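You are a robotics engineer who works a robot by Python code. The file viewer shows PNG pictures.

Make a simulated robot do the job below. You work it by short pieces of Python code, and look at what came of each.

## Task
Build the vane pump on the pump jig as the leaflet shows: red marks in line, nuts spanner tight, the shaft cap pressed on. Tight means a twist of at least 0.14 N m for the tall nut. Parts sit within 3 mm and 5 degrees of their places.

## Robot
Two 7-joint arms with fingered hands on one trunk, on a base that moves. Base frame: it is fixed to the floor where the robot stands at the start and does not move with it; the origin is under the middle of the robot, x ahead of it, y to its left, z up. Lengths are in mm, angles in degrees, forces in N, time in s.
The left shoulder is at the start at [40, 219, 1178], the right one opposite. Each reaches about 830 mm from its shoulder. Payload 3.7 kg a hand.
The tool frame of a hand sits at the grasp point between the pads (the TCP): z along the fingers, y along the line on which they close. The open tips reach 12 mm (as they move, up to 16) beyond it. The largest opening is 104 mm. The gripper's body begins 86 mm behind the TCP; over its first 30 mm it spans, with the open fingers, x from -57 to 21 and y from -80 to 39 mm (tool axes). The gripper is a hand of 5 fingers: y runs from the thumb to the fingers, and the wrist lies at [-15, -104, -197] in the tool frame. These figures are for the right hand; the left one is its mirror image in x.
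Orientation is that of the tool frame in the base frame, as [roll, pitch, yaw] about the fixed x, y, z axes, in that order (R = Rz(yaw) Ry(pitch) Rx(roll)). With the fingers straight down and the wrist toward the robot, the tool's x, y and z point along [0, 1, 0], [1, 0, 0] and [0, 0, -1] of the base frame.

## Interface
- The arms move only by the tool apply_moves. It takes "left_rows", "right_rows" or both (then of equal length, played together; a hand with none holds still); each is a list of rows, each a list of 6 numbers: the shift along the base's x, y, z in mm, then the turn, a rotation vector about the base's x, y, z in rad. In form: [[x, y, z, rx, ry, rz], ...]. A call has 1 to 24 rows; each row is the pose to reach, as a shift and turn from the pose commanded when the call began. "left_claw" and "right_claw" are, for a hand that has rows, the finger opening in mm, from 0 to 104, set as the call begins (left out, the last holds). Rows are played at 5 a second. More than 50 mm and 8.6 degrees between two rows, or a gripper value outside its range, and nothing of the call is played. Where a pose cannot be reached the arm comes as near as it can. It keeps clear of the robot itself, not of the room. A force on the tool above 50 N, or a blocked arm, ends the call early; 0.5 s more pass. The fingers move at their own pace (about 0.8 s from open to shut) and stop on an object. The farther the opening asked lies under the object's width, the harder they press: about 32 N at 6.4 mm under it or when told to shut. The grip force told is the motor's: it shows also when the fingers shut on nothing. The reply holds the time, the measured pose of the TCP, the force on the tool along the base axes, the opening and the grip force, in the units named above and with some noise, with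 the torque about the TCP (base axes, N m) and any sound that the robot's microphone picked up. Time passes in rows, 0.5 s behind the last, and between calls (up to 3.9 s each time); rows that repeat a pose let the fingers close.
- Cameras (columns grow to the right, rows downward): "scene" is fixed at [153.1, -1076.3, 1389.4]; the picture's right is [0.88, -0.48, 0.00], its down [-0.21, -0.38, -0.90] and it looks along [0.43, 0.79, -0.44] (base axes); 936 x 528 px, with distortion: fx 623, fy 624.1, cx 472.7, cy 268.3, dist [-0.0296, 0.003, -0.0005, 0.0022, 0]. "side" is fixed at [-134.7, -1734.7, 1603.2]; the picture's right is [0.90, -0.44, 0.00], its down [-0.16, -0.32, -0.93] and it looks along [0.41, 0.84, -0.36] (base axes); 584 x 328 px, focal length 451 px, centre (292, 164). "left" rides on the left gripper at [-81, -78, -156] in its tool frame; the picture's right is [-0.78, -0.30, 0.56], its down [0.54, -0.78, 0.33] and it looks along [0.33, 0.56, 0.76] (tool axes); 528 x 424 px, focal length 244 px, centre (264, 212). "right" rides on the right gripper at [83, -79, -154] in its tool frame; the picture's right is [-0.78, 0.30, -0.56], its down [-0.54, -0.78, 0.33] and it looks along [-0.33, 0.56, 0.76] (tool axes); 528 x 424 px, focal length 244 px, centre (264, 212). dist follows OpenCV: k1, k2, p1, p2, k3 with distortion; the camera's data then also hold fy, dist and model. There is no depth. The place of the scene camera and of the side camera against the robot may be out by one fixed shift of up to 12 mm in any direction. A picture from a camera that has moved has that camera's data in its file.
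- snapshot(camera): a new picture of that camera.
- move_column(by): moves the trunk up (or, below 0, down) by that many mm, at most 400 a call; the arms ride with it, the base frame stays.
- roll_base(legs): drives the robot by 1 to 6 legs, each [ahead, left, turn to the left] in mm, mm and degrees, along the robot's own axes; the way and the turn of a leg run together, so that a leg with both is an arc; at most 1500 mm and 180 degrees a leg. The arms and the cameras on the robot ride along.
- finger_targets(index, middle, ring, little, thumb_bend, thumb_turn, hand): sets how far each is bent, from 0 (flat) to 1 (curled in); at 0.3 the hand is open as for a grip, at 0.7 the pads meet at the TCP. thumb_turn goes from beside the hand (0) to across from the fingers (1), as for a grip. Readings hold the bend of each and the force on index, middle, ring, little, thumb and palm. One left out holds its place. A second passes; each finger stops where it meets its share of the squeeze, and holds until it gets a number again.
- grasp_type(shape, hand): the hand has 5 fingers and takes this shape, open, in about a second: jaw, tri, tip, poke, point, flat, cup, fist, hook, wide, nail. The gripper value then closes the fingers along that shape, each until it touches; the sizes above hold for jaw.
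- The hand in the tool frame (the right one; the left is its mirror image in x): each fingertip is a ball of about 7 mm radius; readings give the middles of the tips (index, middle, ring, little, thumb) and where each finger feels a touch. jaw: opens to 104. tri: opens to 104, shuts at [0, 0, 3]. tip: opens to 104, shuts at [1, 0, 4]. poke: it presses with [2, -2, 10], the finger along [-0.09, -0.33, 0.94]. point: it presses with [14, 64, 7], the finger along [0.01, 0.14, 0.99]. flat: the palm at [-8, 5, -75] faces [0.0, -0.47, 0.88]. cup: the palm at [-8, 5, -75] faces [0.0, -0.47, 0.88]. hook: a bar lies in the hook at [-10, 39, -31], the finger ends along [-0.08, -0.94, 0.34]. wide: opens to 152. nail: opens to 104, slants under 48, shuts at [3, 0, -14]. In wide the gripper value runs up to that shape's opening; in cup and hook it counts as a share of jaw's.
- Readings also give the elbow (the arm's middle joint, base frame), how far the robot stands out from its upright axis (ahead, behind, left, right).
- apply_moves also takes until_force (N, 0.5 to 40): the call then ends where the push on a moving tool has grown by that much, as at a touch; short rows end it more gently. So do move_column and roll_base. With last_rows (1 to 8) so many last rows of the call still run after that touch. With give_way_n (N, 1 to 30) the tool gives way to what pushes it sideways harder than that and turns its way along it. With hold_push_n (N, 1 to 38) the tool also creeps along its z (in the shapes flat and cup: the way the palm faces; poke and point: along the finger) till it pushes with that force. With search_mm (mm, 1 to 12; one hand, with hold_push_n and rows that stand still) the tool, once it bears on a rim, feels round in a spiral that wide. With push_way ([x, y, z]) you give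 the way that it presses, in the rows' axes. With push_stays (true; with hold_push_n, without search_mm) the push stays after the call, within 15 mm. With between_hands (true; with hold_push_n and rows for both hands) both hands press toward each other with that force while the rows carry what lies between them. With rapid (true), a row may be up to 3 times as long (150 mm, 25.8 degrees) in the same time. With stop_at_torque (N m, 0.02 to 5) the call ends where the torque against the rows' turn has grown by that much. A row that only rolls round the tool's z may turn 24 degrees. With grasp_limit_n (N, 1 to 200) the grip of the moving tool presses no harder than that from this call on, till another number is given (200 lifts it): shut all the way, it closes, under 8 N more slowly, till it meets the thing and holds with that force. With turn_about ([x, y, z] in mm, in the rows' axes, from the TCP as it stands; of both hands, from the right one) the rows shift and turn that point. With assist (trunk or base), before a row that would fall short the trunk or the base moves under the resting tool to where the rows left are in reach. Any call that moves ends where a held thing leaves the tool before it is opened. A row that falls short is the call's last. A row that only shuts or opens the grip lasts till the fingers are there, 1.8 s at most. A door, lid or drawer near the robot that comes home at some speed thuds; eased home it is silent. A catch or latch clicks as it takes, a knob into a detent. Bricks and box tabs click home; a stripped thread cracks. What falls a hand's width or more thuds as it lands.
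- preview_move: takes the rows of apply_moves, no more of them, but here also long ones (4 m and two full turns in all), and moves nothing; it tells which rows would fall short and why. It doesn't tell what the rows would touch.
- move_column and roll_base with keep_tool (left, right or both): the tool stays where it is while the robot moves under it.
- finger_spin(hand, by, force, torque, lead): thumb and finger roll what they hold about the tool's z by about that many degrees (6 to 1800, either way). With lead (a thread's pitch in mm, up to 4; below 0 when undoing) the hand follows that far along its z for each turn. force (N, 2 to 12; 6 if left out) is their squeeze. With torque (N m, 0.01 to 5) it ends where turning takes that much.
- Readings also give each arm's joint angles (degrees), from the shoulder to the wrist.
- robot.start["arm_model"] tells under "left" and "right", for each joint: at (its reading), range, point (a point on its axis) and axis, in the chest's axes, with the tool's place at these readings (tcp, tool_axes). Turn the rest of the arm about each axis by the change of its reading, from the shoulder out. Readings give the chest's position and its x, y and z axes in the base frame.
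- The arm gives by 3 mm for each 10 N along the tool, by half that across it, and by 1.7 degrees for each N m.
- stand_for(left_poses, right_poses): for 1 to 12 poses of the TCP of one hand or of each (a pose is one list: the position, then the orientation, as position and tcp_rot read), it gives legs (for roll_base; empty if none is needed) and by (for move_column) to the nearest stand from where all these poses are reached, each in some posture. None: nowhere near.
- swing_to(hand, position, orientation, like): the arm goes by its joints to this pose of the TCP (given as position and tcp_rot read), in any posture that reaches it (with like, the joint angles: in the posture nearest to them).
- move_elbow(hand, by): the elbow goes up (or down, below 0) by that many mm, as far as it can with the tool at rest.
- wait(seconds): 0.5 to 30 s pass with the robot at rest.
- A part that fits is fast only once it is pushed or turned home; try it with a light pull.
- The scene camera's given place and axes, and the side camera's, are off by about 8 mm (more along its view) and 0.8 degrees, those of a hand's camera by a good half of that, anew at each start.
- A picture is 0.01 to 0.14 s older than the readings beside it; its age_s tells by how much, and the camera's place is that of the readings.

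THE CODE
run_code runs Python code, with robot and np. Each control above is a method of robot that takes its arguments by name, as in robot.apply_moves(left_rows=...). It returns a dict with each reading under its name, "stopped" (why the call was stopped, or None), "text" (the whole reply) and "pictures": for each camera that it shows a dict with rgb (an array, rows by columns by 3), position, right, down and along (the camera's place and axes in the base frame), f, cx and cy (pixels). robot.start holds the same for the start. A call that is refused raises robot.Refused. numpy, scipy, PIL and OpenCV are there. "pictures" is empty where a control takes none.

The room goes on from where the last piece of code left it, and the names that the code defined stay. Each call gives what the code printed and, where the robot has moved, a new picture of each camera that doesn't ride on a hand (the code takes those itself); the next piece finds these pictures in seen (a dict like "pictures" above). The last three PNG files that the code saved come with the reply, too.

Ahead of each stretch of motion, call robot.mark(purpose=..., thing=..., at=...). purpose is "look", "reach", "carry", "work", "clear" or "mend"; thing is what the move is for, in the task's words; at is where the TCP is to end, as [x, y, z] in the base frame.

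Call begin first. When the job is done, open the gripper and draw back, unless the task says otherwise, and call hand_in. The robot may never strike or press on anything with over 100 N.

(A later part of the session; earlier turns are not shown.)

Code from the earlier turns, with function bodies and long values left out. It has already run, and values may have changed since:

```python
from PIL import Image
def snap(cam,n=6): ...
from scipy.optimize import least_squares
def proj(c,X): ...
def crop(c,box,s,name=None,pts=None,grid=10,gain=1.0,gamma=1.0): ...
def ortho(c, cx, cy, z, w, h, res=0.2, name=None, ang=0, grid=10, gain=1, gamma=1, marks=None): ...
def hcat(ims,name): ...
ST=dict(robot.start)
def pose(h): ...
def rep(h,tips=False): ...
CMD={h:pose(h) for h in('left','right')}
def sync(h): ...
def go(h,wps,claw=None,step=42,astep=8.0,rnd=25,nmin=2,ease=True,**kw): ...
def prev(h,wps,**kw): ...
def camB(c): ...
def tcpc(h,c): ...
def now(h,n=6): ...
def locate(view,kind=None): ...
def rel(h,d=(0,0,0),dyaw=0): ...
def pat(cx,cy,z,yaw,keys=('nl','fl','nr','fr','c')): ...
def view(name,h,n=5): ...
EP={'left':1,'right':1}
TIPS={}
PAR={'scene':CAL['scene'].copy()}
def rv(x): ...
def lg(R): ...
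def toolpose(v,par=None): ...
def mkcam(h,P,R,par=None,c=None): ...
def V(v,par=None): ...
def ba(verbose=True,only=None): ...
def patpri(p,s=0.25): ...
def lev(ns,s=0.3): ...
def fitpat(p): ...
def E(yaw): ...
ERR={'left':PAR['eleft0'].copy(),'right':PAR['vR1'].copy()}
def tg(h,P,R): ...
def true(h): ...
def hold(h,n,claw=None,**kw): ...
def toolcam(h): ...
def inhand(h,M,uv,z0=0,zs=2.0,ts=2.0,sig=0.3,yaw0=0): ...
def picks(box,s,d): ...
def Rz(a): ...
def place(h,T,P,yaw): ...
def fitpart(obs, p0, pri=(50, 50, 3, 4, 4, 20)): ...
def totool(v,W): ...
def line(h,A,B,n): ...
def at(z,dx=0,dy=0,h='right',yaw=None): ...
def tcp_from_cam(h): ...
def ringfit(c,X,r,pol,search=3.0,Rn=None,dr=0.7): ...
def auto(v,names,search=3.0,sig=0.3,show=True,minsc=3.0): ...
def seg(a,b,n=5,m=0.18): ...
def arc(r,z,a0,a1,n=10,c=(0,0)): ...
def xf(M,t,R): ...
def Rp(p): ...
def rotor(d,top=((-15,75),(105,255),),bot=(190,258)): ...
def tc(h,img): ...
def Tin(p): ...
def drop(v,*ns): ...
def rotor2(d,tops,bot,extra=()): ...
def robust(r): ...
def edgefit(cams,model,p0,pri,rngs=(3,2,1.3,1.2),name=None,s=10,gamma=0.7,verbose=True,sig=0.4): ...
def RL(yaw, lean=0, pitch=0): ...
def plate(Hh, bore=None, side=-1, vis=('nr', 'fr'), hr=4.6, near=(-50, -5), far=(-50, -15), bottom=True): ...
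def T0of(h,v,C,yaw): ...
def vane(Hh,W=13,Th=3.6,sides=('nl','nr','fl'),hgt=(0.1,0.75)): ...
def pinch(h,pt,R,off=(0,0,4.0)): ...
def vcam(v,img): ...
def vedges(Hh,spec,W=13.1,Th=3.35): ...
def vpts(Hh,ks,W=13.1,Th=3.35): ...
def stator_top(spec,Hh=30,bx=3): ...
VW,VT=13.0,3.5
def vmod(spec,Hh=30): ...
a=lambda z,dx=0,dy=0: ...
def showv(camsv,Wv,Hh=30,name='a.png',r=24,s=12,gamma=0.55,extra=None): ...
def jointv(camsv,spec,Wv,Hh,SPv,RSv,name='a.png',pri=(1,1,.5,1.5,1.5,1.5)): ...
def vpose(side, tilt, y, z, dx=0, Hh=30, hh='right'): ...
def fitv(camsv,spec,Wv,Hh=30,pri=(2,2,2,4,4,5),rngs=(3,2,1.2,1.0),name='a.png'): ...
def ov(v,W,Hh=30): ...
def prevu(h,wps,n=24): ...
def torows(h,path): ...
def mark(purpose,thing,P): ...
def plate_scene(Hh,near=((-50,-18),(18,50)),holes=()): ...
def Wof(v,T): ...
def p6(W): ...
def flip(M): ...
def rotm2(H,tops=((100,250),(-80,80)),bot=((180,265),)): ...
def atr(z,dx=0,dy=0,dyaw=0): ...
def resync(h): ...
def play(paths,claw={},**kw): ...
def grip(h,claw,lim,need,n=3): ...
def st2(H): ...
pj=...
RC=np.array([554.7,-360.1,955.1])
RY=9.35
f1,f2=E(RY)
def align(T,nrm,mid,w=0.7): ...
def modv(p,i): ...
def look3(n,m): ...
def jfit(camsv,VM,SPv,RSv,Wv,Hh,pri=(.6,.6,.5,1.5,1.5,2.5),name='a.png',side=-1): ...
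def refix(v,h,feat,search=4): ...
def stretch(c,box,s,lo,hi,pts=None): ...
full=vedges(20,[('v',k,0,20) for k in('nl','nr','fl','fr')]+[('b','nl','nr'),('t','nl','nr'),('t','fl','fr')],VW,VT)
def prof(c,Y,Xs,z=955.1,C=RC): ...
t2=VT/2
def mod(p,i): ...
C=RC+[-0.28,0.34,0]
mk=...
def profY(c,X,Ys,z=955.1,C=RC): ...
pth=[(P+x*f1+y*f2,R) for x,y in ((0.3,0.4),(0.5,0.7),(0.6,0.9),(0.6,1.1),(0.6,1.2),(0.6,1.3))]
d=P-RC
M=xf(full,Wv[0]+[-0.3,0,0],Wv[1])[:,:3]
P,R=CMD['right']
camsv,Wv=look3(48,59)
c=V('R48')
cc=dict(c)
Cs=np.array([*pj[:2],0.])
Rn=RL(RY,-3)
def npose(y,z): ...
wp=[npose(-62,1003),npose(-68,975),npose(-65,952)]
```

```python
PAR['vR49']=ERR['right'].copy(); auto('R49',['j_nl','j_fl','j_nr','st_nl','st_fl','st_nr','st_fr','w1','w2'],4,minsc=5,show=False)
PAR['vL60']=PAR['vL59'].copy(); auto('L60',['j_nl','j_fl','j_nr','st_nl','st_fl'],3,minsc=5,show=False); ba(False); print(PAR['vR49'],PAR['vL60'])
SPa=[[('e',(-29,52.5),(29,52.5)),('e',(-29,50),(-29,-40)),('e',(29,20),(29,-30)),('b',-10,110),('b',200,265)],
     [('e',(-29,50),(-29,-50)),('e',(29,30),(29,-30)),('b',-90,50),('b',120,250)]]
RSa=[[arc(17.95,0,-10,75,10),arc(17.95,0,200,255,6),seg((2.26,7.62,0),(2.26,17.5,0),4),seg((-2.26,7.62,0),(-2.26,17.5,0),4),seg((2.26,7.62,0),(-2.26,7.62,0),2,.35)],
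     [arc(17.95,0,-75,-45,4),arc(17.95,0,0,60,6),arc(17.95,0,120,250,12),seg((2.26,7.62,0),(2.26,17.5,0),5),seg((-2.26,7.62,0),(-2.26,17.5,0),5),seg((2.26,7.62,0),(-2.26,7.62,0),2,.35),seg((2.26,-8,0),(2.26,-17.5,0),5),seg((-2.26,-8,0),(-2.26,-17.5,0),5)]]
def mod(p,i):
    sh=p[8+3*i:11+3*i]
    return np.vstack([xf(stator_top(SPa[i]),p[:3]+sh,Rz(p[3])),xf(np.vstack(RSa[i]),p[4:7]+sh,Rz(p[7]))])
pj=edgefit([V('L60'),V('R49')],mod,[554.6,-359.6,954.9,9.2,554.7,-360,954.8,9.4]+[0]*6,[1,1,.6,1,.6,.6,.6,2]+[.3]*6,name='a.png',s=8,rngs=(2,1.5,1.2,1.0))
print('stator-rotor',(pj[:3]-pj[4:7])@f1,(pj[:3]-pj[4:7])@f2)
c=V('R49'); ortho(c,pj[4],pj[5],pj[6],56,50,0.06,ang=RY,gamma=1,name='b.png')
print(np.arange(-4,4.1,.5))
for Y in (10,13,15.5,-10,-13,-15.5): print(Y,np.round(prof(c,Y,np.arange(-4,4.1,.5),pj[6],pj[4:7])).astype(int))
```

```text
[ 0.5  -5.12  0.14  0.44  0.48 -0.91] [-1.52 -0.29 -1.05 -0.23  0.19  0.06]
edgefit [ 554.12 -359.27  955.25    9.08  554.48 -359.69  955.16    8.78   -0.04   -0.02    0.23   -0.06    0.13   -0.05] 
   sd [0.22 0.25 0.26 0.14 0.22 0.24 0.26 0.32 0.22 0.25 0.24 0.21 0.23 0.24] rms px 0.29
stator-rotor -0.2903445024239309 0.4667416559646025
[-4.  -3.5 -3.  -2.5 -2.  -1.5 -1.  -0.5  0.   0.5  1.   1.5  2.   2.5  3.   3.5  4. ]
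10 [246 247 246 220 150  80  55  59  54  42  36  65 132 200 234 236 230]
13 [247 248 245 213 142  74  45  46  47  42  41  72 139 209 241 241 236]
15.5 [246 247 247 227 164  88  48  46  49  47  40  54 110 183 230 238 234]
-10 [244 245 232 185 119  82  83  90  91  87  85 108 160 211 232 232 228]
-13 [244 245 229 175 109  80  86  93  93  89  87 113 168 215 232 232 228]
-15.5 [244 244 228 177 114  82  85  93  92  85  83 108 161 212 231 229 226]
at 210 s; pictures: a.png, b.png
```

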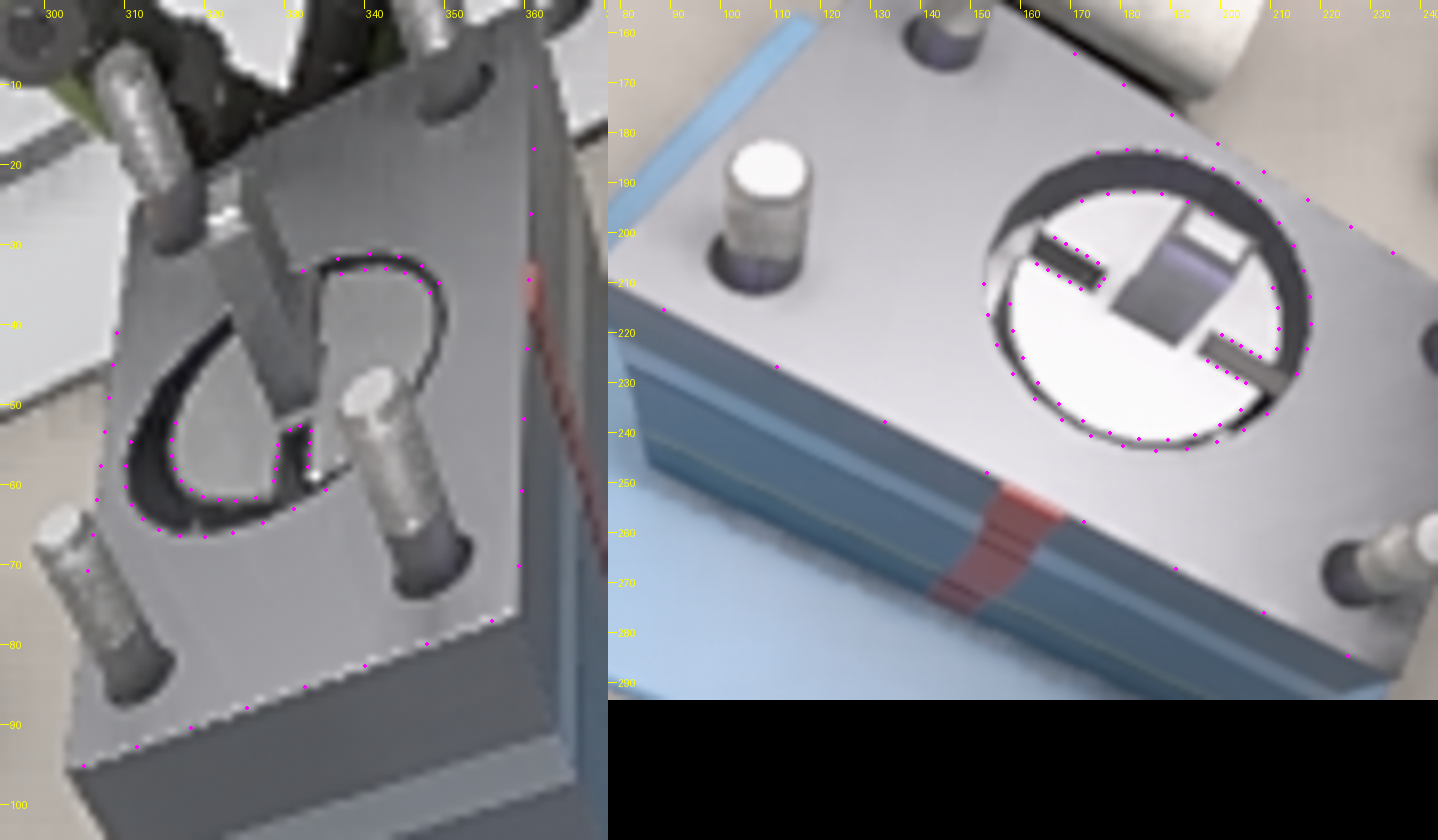

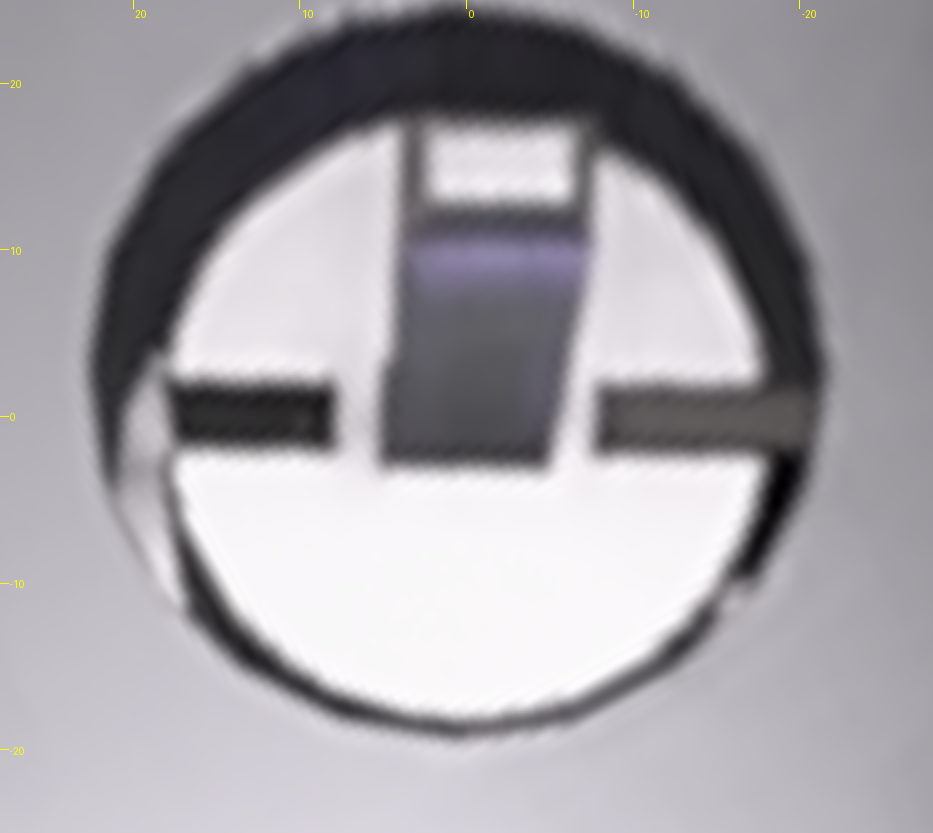

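```python
RC=pj[4:7].copy(); RY=9.2; f1,f2=E(RY)
P,R=CMD['right']; ERR['right']=PAR['vR36'].copy(); EP['right']+=1
V4=np.array([636.6,-647.3,884.]); Rv=RL(9.8,10)
gp=pinch('right',V4+[0,0,-4.5],Rv,(0.7,0,3.6))
mark('reach','short black vane',gp)
wp=[(P-25*f2+[0,0,2],R),(gp[0]+[-12,40,45],gp[1]),(gp[0]+[0,0,20],gp[1])]
prevu('right',wp)
r=go('right',wp,claw=20); rep('right',True); print(CMD['right'][0])
view('R50','right',10); PAR['vR50']=np.concatenate([pose('right')[0]-CMD['right'][0],ERR['right'][3:]]); auto('R50',['w1','w2','w3','w4'],4,minsc=5); ba(False); print(PAR['vR50'])
c=V('R50'); M=xf(vedges(20,[('v',k,6,20) for k in('nl','nr','fl')]+[('t','nl','nr'),('t','nl','fl'),('t','fl','fr')],VW,VT),V4,Rz(9.8))
crop(c,(200,215,300,300),10,'a.png',pts=proj(c,M[:,:3]),gamma=0.8)
```

```text
8 rows: every row is in reach
right fingertips at the last pose, as now bent (base frame): [[645.0, -647.0, 901.0], [635.0, -649.0, 956.0], [634.0, -665.0, 966.0], [635.0, -674.0, 974.0], [635.0, -650.0, 903.0]]
right t 212.6 P [ 638.2 -649.   902.6] yaw 9.6 z [ 0.03 -0.16 -0.99] F [0.0, -1.6, -0.7] T [0.0, 0.02, -0.02] w 19.7 ff [0.0, 0.1, 0.0, 0.1, 0.0, 0.0] q [87.8, 65.0, -116.6, 123.0, 30.7, -56.5, 69.8] stop None
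  tips [[1.4, 17.8, 3.7], [-7.8, -3.9, -47.1], [-25.3, -7.2, -55.0], [-37.1, -8.1, -61.1], [0.2, -18.2, 2.9]] bend [0.61, 0.93, 0.95, 0.96, 0.62, 1.0]
[ 638.83 -647.23  902.51]
[-1.38 -1.46 -0.26  0.91  0.15 -0.55]
at 213 s; pictures: scene, side, f.png, a.png
```

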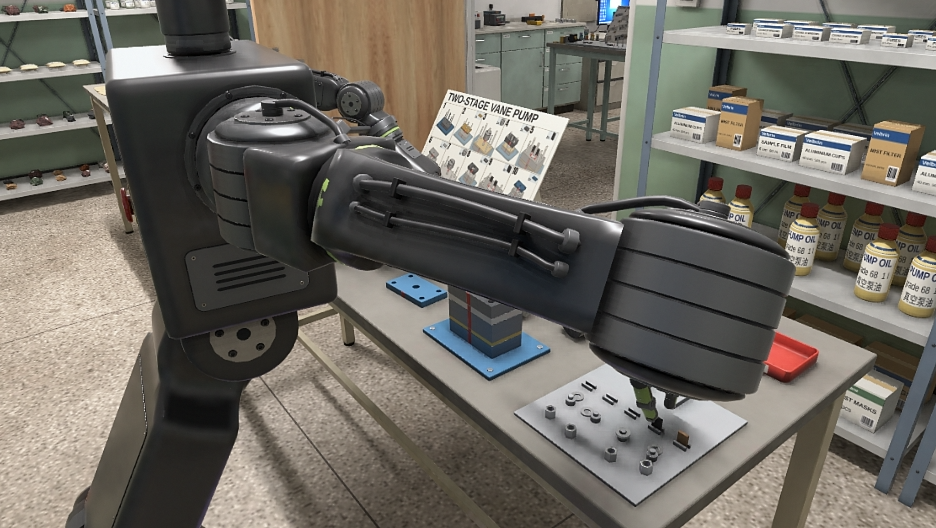

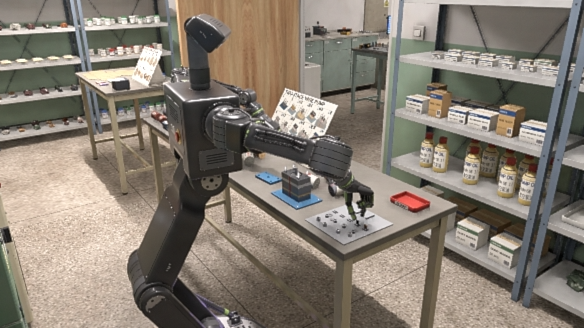

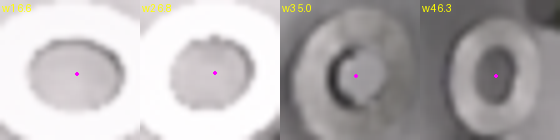

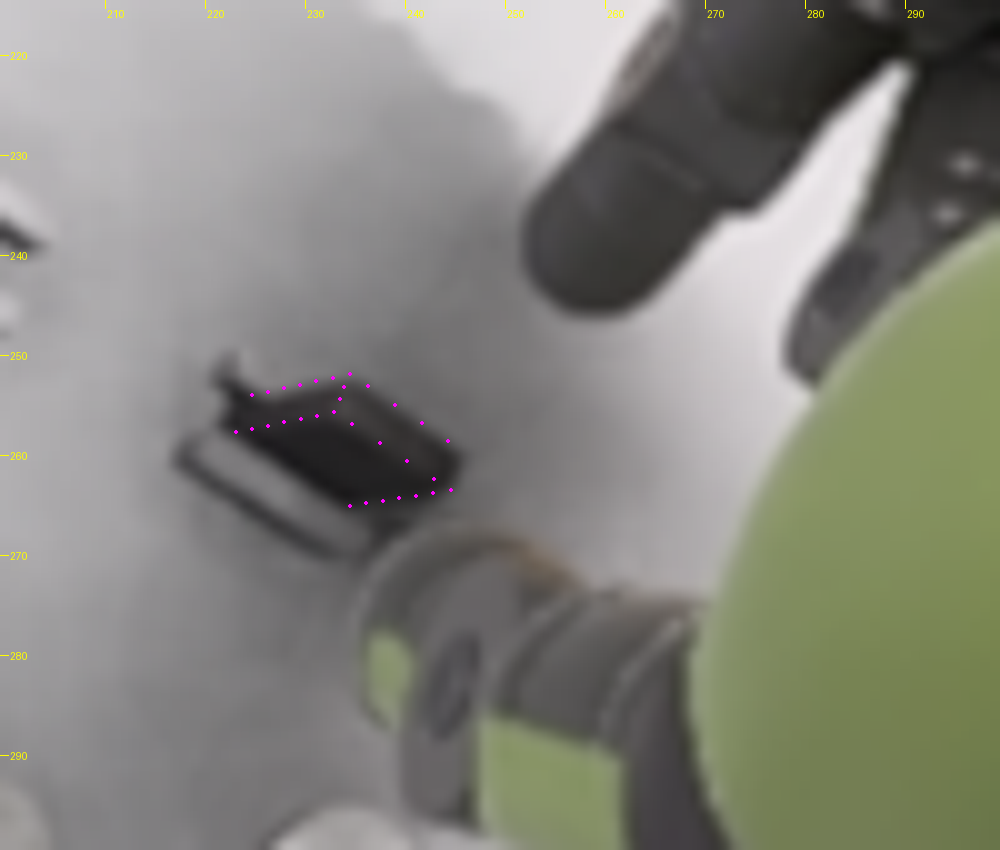

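```python
ERR['right']=PAR['vR50'].copy()
sp=[('v','nr',8,19),('v','fl',8,19),('t','fl','fr'),('t','nr','fr')]
q=edgefit([V('R50')],lambda p,i:xf(vedges(20,sp,VW,VT),p[:3],Rz(p[3])),[*V4,9.8],[2,2,.4,1.5],gamma=1.0,rngs=(2,1.5,1.2))
V4=q[:3]; gp=pinch('right',V4+[0,0,-4.5],Rv,(0.7,0,3.6))
r=go('right',[gp],nmin=3); rep('right')
ok=grip('right',0,10,6)
mark('carry','short black vane',RC+[0,14,20])
P,R=CMD['right']
r=play({'right':[(P+[0,0,z],R) for z in (3,10,25,40)]}); rep('right',True); print(ST['right_touch'])
view('R51','right',15); PAR['vR51']=ERR['right'].copy()
T=totool('R51',(V4+[0,0,40],Rz(q[3])))
tp=TIPS['R51']; nrm=tp[0]-tp[4]; nrm/=np.linalg.norm(nrm); mid=(tp[0]+tp[4])/2+[0,0.7,0]; print(nrm,mid)
T=align(T,nrm,mid,0.5)
sp=[('v','fl',1,12),('v','nl',1,12),('b','nl','fl')]
q=edgefit([V('R51')],modv,p6(Wof('R51',T)),[.6,.6,.5,2,2,2.5],name='b.png',s=20,gamma=1.0,rngs=(1.5,1.2,1.0),sig=0.3)
T=totool('R51',(q[:3],Rp(q))); print(T)
ERR['right']=PAR['vR48'].copy()
hv=vpose(1,-6,0.9,6,Hh=20)
wp=[tg('right',(600,-500,1005),RL(9,12)),(hv[0]+[0,-25,38],hv[1]),(hv[0]+[0,0,22],hv[1]),hv]
rr=prevu('right',wp)
```

```text
edgefit [ 636.46 -647.6   883.99    9.61] 
   sd [0.28 0.28 0.39 1.03] rms px 0.16
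right t 213.8 P [ 637.3 -647.6  884.4] yaw 9.5 z [ 0.03 -0.17 -0.98] F [0.8, -0.5, 0.2] T [-0.04, -0.02, 0.01] w 19.7 ff [0.1, 0.0, 0.1, 0.1, 0.0, 0.1] q [85.7, 63.2, -118.3, 121.4, 26.7, -56.0, 73.0] stop None
right t 215.5 P [ 637.8 -647.3  884.7] yaw 9.4 z [ 0.03 -0.17 -0.98] F [1.6, 0.0, 0.8] T [-0.01, -0.05, -0.02] w 0.1 ff [9.8, 0.0, 0.1, 0.1, 7.9, 0.0] q [85.7, 63.2, -118.3, 121.5, 26.7, -56.0, 73.1] stop None
  tips [[0.8, 5.3, 4.0], [-7.0, -4.0, -52.9], [-24.8, -6.5, -61.9], [-36.0, -8.0, -67.0], [0.2, -9.0, 2.4]] bend [0.69, 0.97, 0.99, 1.0, 0.68, 1.0]
right t 216.8 P [ 637.3 -647.9  923.4] yaw 9.5 z [ 0.03 -0.17 -0.98] F [0.6, -0.5, 0.3] T [-0.01, 0.01, -0.01] w 0.0 ff [9.2, 0.0, 0.0, 0.1, 9.2, 0.0] q [90.7, 65.8, -116.0, 125.2, 33.8, -59.0, 67.8] stop None
  tips [[0.8, 5.3, 4.0], [-8.3, -2.7, -58.0], [-24.9, -4.9, -65.5], [-37.0, -5.3, -71.2], [0.2, -9.0, 2.4]] bend [0.69, 1.0, 1.0, 1.0, 0.68, 1.0]
[[1.5, 0.2, 4.2], None, None, None, [0.3, -2.8, 3.3]]
[0.04 0.99 0.11] [ 0.5  -1.15  3.2 ]
edgefit [ 635.55 -648.17  924.26   -1.49    3.77   10.24] 
   sd [0.41 0.35 0.46 1.35 1.21 1.84] rms px 0.10
(array([-0.53, -1.  , -1.03]), array([[ 0.02,  0.99, -0.15],
       [ 1.  , -0.01,  0.07],
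       [ 0.06, -0.15, -0.99]]))
10 rows: every row is in reach
right fingertips at the last pose, as now bent (base frame): [[558.0, -342.0, 976.0], [545.0, -337.0, 1037.0], [545.0, -352.0, 1048.0], [546.0, -362.0, 1057.0], [544.0, -344.0, 977.0]]
at 217 s; pictures: scene, side, b.png
```

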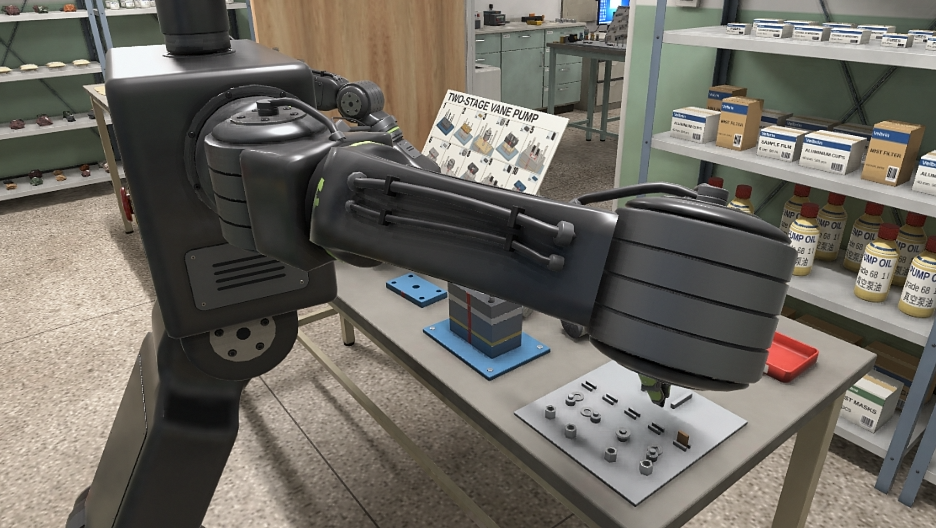

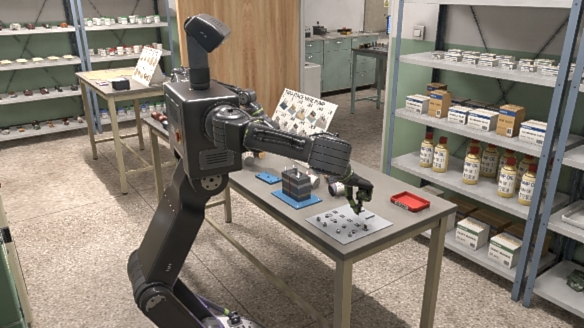

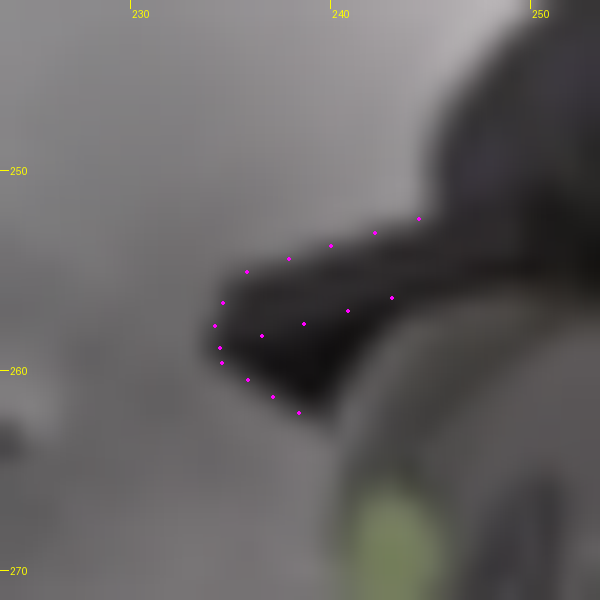

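```python
r=go('right',wp); rep('right',True)
camsv,Wv=look3(52,62); view('R52','right',25); view('L62','left',25); camsv[:2]=[V('R52'),V('L62')]
M=xf(full,Wv[0]+[-0.2,0,0],Wv[1])[:,:3]
o=Image.new('RGB',(1900,1500))
for j,pts in enumerate((False,True)):
    o.paste(stretch(camsv[0],(220,238,266,274),20,0,180,pts=proj(camsv[0],M) if pts else None),(0,750*j))
    o.paste(stretch(camsv[1],(312,22,346,68),16,0,160,pts=proj(camsv[1],M) if pts else None),(930,750*j))
    o.paste(stretch(camsv[2],(468,262,490,294),19,0,160,pts=proj(camsv[2],M) if pts else None),(1480,750*j))
o.save('a.png')
```

```text
right t 219.8 P [ 553.1 -342.3  980.2] yaw 9.3 z [ 0.1  -0.24 -0.97] F [-0.2, -0.7, 0.1] T [0.03, 0.01, -0.02] w 0.3 ff [9.1, 0.1, 0.0, 0.0, 9.0, 0.1] q [91.0, 1.8, -104.7, 121.1, 49.4, -103.9, 106.1] stop None
  tips [[2.1, 4.4, 4.1], [-8.3, -2.7, -58.0], [-24.9, -4.9, -65.5], [-37.0, -5.3, -71.2], [0.2, -9.0, 2.4]] bend [0.7, 1.0, 1.0, 1.0, 0.68, 1.0]
[-0.54 -2.06  0.61  0.73  0.27 -0.63] [-1.34  0.31 -1.04 -0.27  0.19  0.02]
at 220 s; pictures: scene, side, f.png, a.png
```

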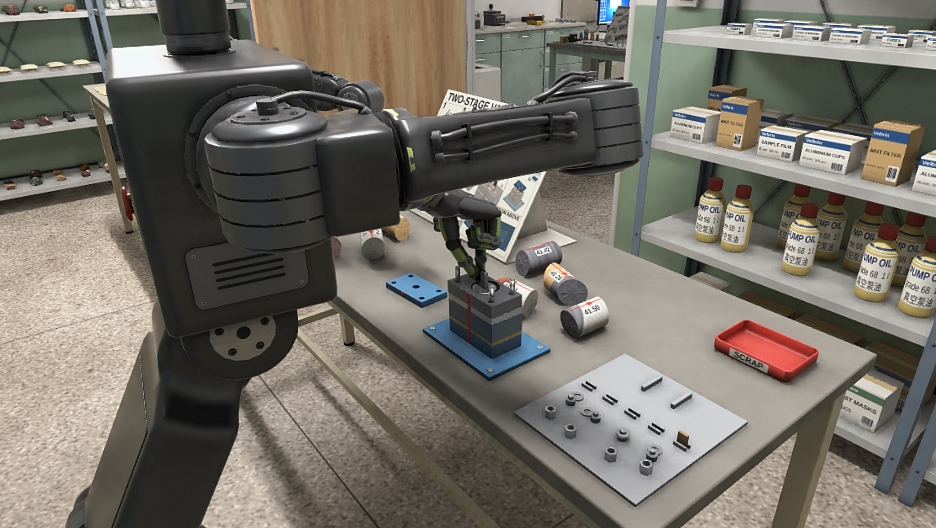

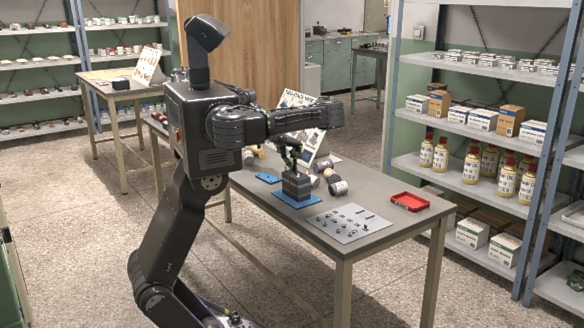

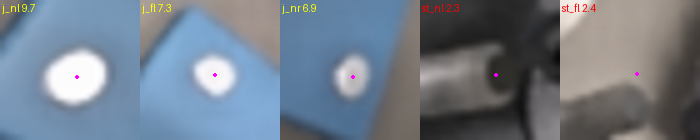

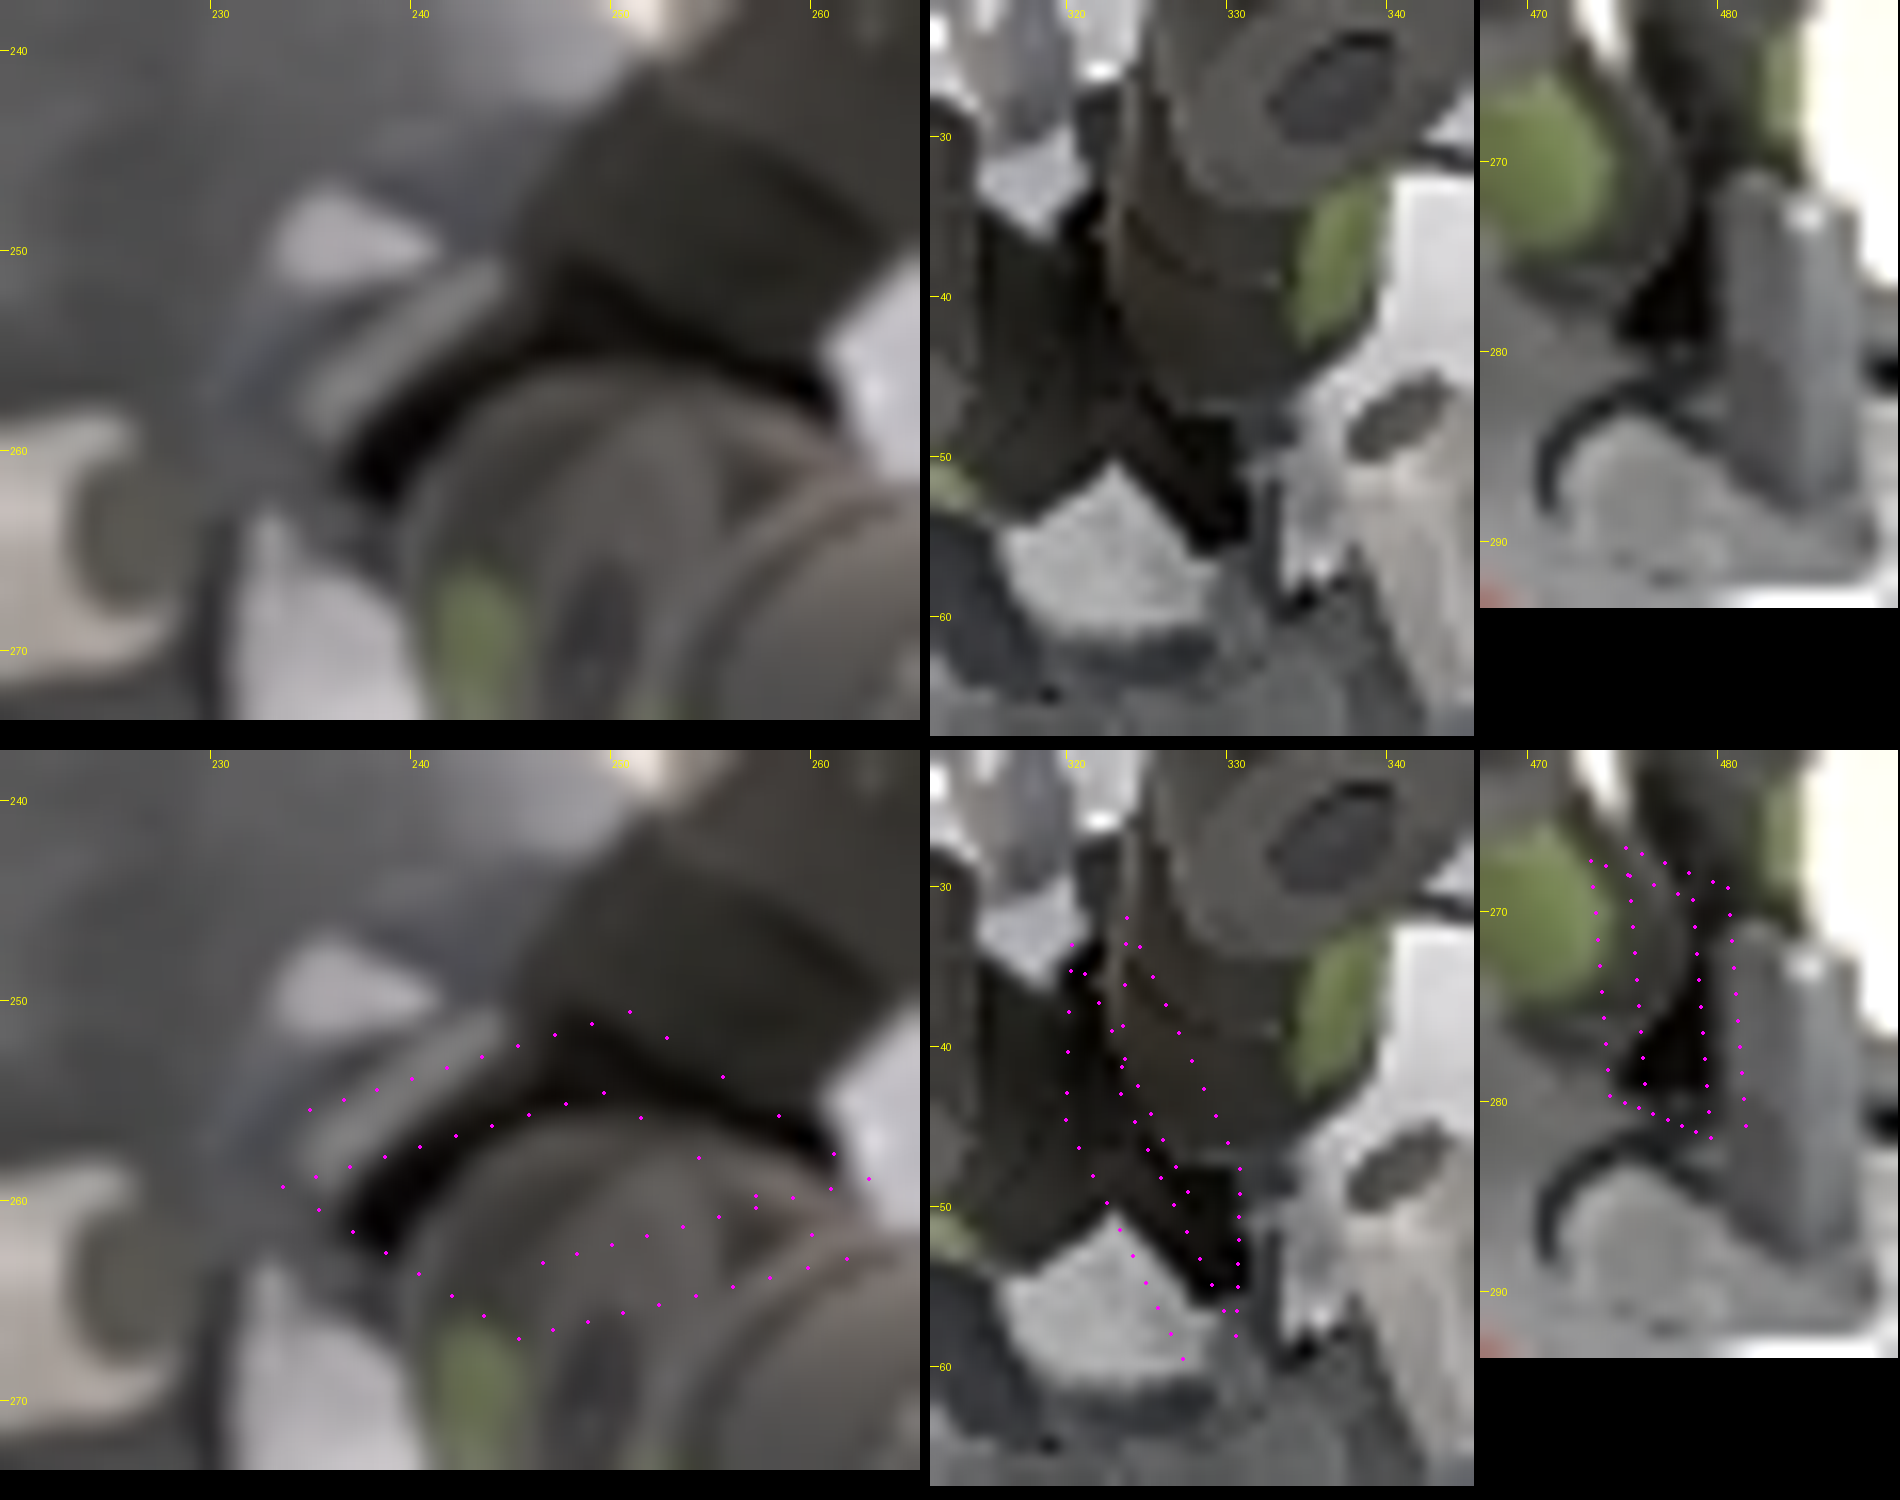

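```python
VMc=[np.vstack([seg((-t2,6.5,-20),(-t2,2,-20),4,.2),seg((-t2,6.5,-18),(-t2,6.5,-8),6,0),seg((t2,6.5,-18),(t2,6.5,-9),5,0)]),
     np.vstack([seg((-t2,6.5,-20),(-t2,-3,-20),6,.15),seg((-t2,6.5,-20),(t2,6.5,-20),3,.25),seg((t2,6.5,-19),(t2,6.5,-11.5),5,0)]),
     np.vstack([seg((-t2,5.5,-20),(-t2,-5,-20),5,.1)])]
SPl=[[('e',(-29,52.5),(29,52.5)),('e',(-29,50),(-29,-10)),('b',110,230)],[('e',(-29,52.5),(29,52.5)),('e',(-29,50),(-29,-10)),('b',30,80)],[('e',(-29,-52.5),(29,-52.5)),('e',(-29,50),(-29,-50)),('b',70,130)]]
RSl=[[arc(17.95,0,102,220,10),seg((-2.26,12,0),(-2.26,17.5,0),3)],[arc(17.95,0,35,80,6),seg((-2.26,9,0),(-2.26,17.5,0),5)],[arc(17.95,0,102,135,4),seg((-2.26,8,0),(-2.26,17.5,0),4)]]
def mod(p,i):
    sh=p[6+3*i:9+3*i]
    return np.vstack([xf(VMc[i],p[:3]+sh,Rp(p)),xf(stator_top(SPl[i]),pj[:3]+sh,Rz(pj[3])),xf(np.vstack(RSl[i]),RC+sh,Rz(RY))])
pc=Wv[0]+Wv[1]@[0,0,-4.5]; Rr=Wv[1]@rv([-15,0,0]); W0=(pc+Rr@[0,0,4.5],Rr)
q=edgefit(camsv,mod,p6(W0)+[0]*9,[1.0,1.5,1.5,8,4,6]+[.4]*9,rngs=(2,1.5,1.2,1.0),gamma=0.8,sig=0.35)
def corners(q,side=1):
    for nm,yy in (('inner',-side*VW/2),('outer',side*VW/2)):
        d=q[:3]+Rp(q)@[0,yy,-20]-RC; print(nm,'corner X,Y,Z',np.round([d@f1,d@f2,d[2]],2))
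corners(q)
Tn=totool('R52',(q[:3],Rp(q))); print('tips in vane frame',[np.round(Tn[1].T@(TIPS['R52'][k]-Tn[0]),1) for k in(0,4)])
bx=[(220,238,266,274),(312,22,346,68),(468,262,490,294)]
hcat([stretch(camsv[i],bx[i],[20,16,19][i],0,170,pts=proj(camsv[i],np.vstack([mod(q,i)[:,:3],xf(full,q[:3]+q[6+3*i:9+3*i],Rp(q))[::3,:3]]))) for i in range(3)],'a.png')
```

```text
edgefit [ 552.36 -342.56  979.7   -19.95    1.38   13.63   -0.1     0.25    0.41   -0.06   -0.38    0.4     0.11    0.14    0.34] 
   sd [0.68 0.5  0.39 2.36 2.04 2.03 0.16 0.17 0.28 0.16 0.28 0.26 0.23 0.32 0.22] rms px 0.23
inner corner X,Y,Z [1.2  4.32 7.97]
outer corner X,Y,Z [ 0.2  16.5   3.53]
tips in vane frame [array([ 5.7,  1.8, -3.6]), array([-7.9,  1.1, -2.9])]
at 220 s; pictures: a.png
```

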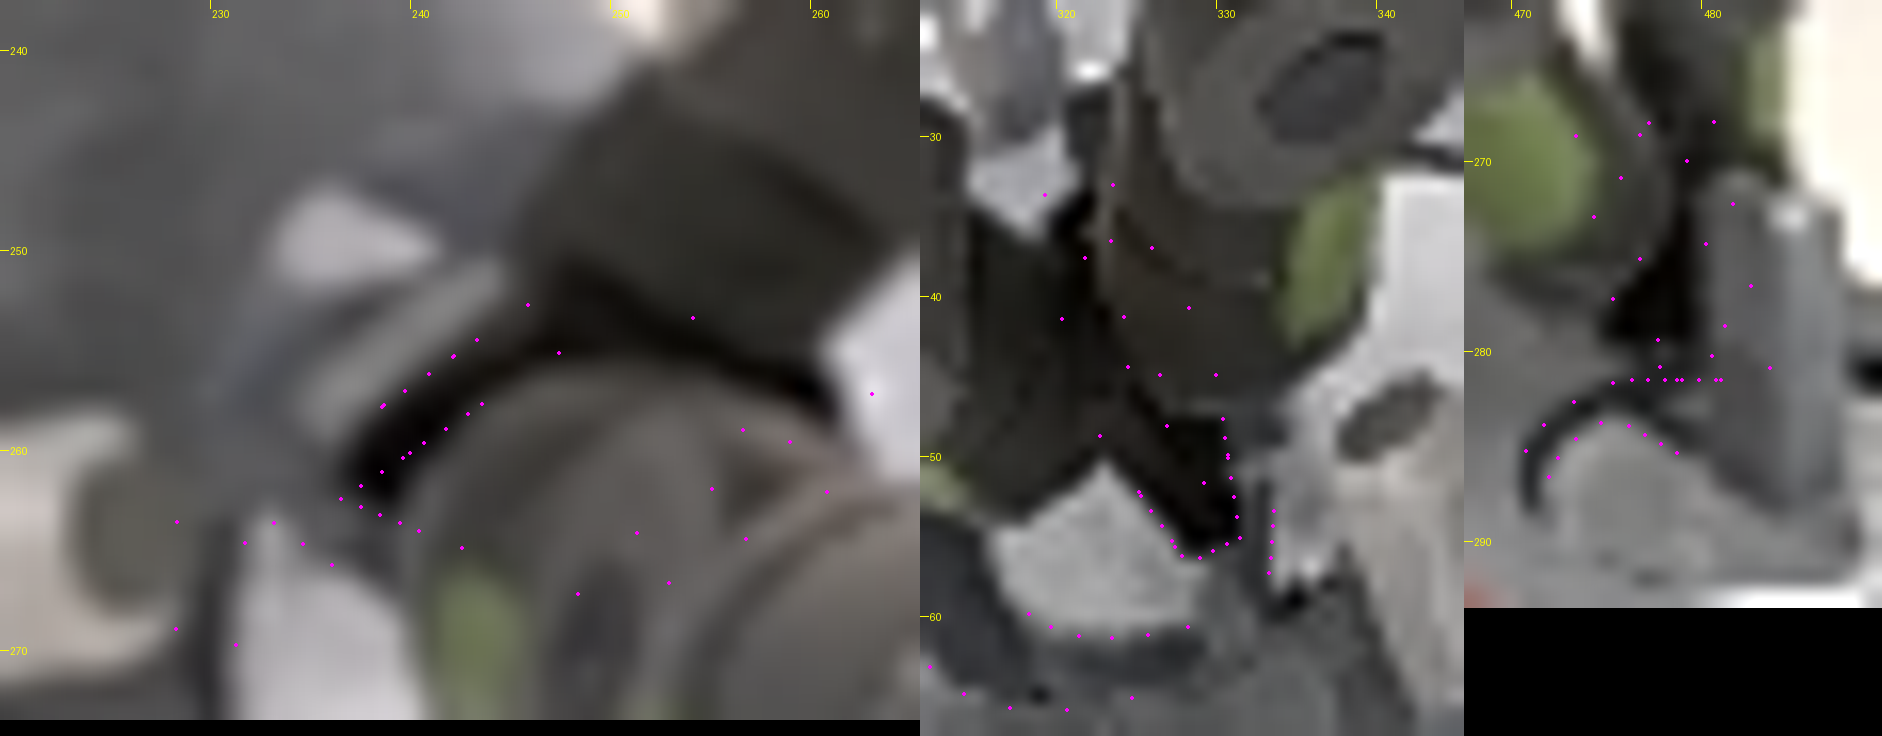

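```python
w=VW/2
def linres(c,A,B,uv):
    a,b=proj(c,[A,B]); t=(b-a)/np.linalg.norm(b-a); return (np.array(uv)-a)@np.array([-t[1],t[0]])
sh=[q[6:9],q[9:12],q[12:15]]
def f(p):
    R=Rp(p); X=lambda m,i:p[:3]+R@np.array(m,float)+sh[i]
    N,F,Ni,Nt,Ft=(-t2,w,-20),(t2,w,-20),(-t2,-w,-20),(-t2,w,0),(t2,w,0)
    r=[]
    r+=list(proj(camsv[0],X(N,0))[0]-(235.9,260.6))+list((proj(camsv[0],X(F,0))[0]-(234.2,257.0))/2)
    r+=[linres(camsv[0],X(N,0),X(Nt,0),u) for u in((240,256.6),(244,253.4))]+[linres(camsv[0],X(F,0),X(Ft,0),u) for u in((238,253.9),(243,250.5))]+[linres(camsv[0],X(N,0),X(Ni,0),(238.8,262.5))]
    r+=list(proj(camsv[1],X(N,1))[0]-(331.3,55.4))+list(proj(camsv[1],X(F,1))[0]-(328.1,56.5))
    r+=[linres(camsv[1],X(F,1),X(Ft,1),(323.2,50.3)),linres(camsv[1],X(N,1),X(Ni,1),(330.4,48))]
    r+=list(proj(camsv[2],X(N,2))[0]-(474.4,279.3))+[linres(camsv[2],X(N,2),X(Ni,2),(479.3,279.6))]
    P,Rh=toolpose('R52'); tp=TIPS['R52']; m=R.T@(P+Rh@((tp[0]+tp[4])/2+[0,0.7,0])-p[:3]); n_=R.T@Rh@(tp[0]-tp[4])/13.5
    return np.concatenate([np.array(r)/0.4,[m[0]/0.5,n_[1]/0.08,n_[2]/0.08]])
s=least_squares(f,q[:6]); q2=s.x; print(q2,np.round(s.fun,1)); print('sd',np.sqrt(np.diag(np.linalg.inv(s.jac.T@s.jac))))
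q=edgefit(camsv,mod,list(q2)+list(q[6:]),[.7,.7,.7,3,3,3]+[.2]*9,rngs=(1.2,1.0),gamma=0.8,sig=0.35)
corners(q2); corners(q)
Tn=totool('R52',(q[:3],Rp(q))); print('tips in vane frame',[np.round(Tn[1].T@(TIPS['R52'][k]-Tn[0]),1) for k in(0,4)])
hcat([stretch(camsv[i],bx[i],[20,16,19][i],0,170,pts=proj(camsv[i],np.vstack([mod(q,i)[:,:3],xf(full,q[:3]+q[6+3*i:9+3*i],Rp(q))[::3,:3]]))) for i in range(3)],'a.png')
```

```text
[ 550.98 -337.91  982.09  -22.54    2.83   14.6 ] [-2.1  0.7  2.3 -0.1 -0.2  0.2 -2.4 -0.6  0.6  0.3  0.1  0.1  1.8  1.   0.7 -0.4  0.   1.7  0.1  0.5 -0.4]
sd [0.56 0.38 0.33 1.59 1.59 2.09]
edgefit [ 550.76 -337.44  981.53  -25.26    4.05   15.48   -0.14    0.33    0.43   -0.02   -0.42    0.5     0.12    0.15    0.36] 
   sd [0.51 0.34 0.26 1.48 1.56 1.76 0.1  0.11 0.16 0.1  0.15 0.14 0.15 0.17 0.13] rms px 0.22
inner corner X,Y,Z [ 0.42  8.37 10.97]
outer corner X,Y,Z [-0.83 20.31  5.99]
inner corner X,Y,Z [ 0.2   8.1  11.11]
outer corner X,Y,Z [-1.28 19.77  5.56]
tips in vane frame [array([ 6.3, -2.2, -7.2]), array([-7.3, -2.4, -7. ])]
at 220 s; pictures: a.png
```

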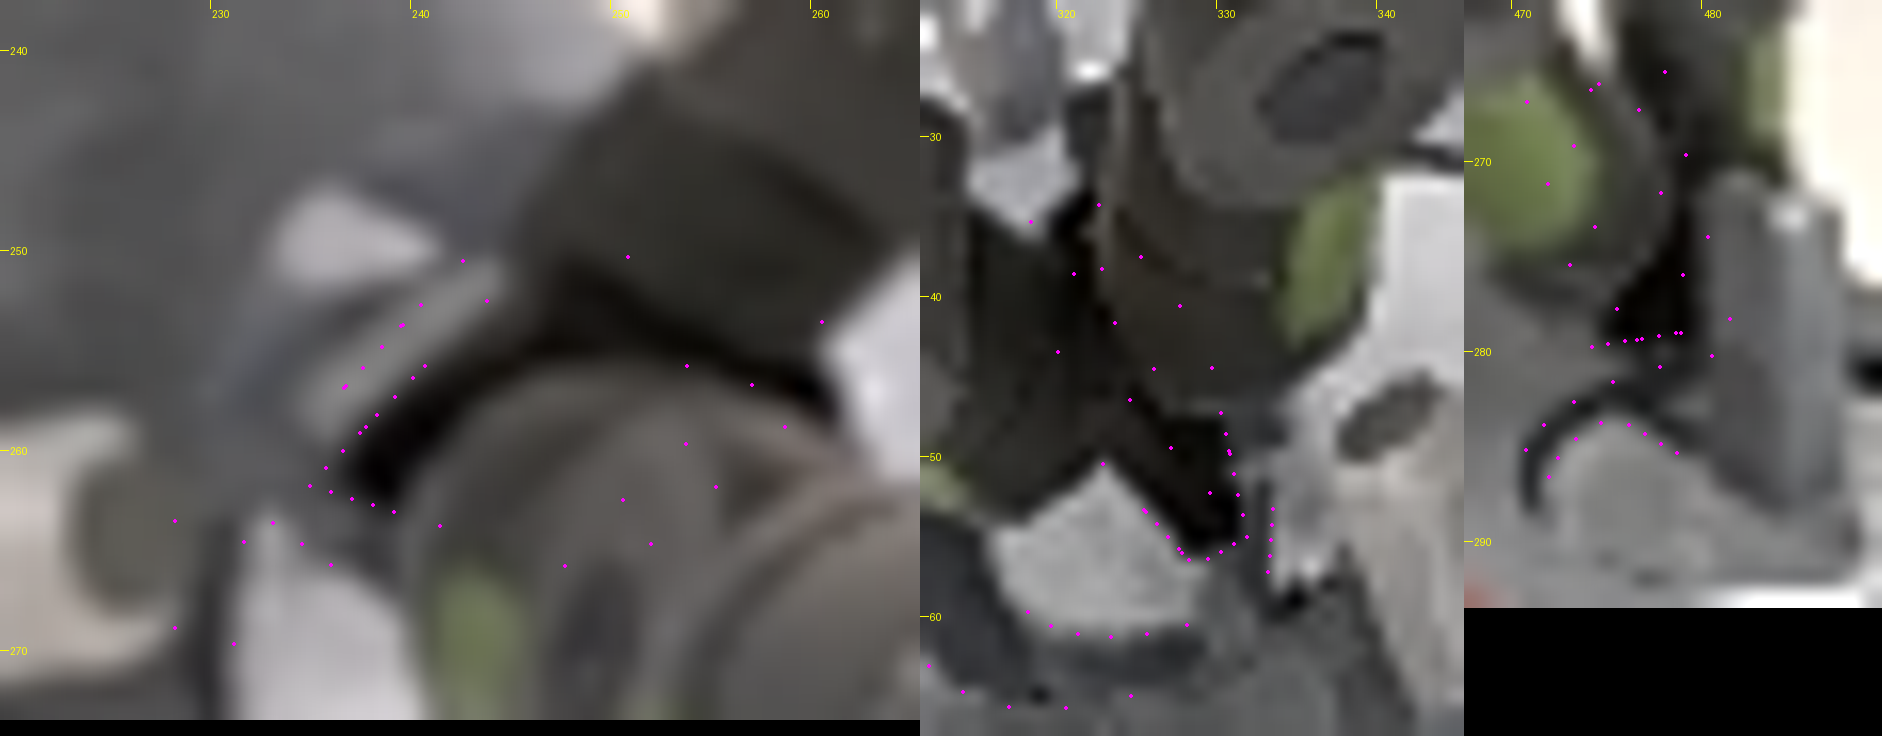

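```python
qa=(q2+q[:6])/2; ERR['right']=PAR['vR52'].copy(); T=totool('R52',(qa[:3],Rp(qa)))
hv=vpose(1,-7,0.8,4.8,Hh=20); print(hv[0],CMD['right'][0],lg(hv[1]@CMD['right'][1].T))
mark('mend','short black vane',hv)
r=play({'right':[vpose(1,-17,0.8,9,Hh=20),vpose(1,-11,0.8,7,Hh=20),vpose(1,-7,0.8,5.3,Hh=20),hv]}); rep('right',True)
camsv,Wv=look3(53,63); view('R53','right',25); view('L63','left',25); camsv[:2]=[V('R53'),V('L63')]
M=xf(full,Wv[0]+[-0.1,0,0.4],Wv[1])[:,:3]; corners(np.array(p6(Wv)))
o=Image.new('RGB',(1900,1500))
for j,pts in enumerate((False,True)):
    o.paste(stretch(camsv[0],(220,238,266,274),20,0,180,pts=proj(camsv[0],M) if pts else None),(0,750*j))
    o.paste(stretch(camsv[1],(312,22,346,68),16,0,160,pts=proj(camsv[1],M) if pts else None),(930,750*j))
    o.paste(stretch(camsv[2],(468,262,490,294),19,0,160,pts=proj(camsv[2],M) if pts else None),(1480,750*j))
o.save('a.png')
```

```text
[ 554.19 -344.79  974.92] [ 553.81 -340.5   979.11] [17.28  0.33 -5.51]
Traceback (most recent call last):
  File "code153", line 4, in <module>
    r=play({'right':[vpose(1,-17,0.8,9,Hh=20),vpose(1,-11,0.8,7,Hh=20),vpose(1,-7,0.8,5.3,Hh=20),hv]}); rep('right',True)
  File "code110", line 5, in play
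    r=_play(paths,claw,**kw)
  File "code33", line 8, in play
    r=upd(robot.apply_moves(**args,**kw))
          ~~~~~~~~~~~~~~~~~^^^^^^^^^^^^^
Refused: row 1 steps farther than a row can; nothing moved
at 220 s; pictures: scene, side
```

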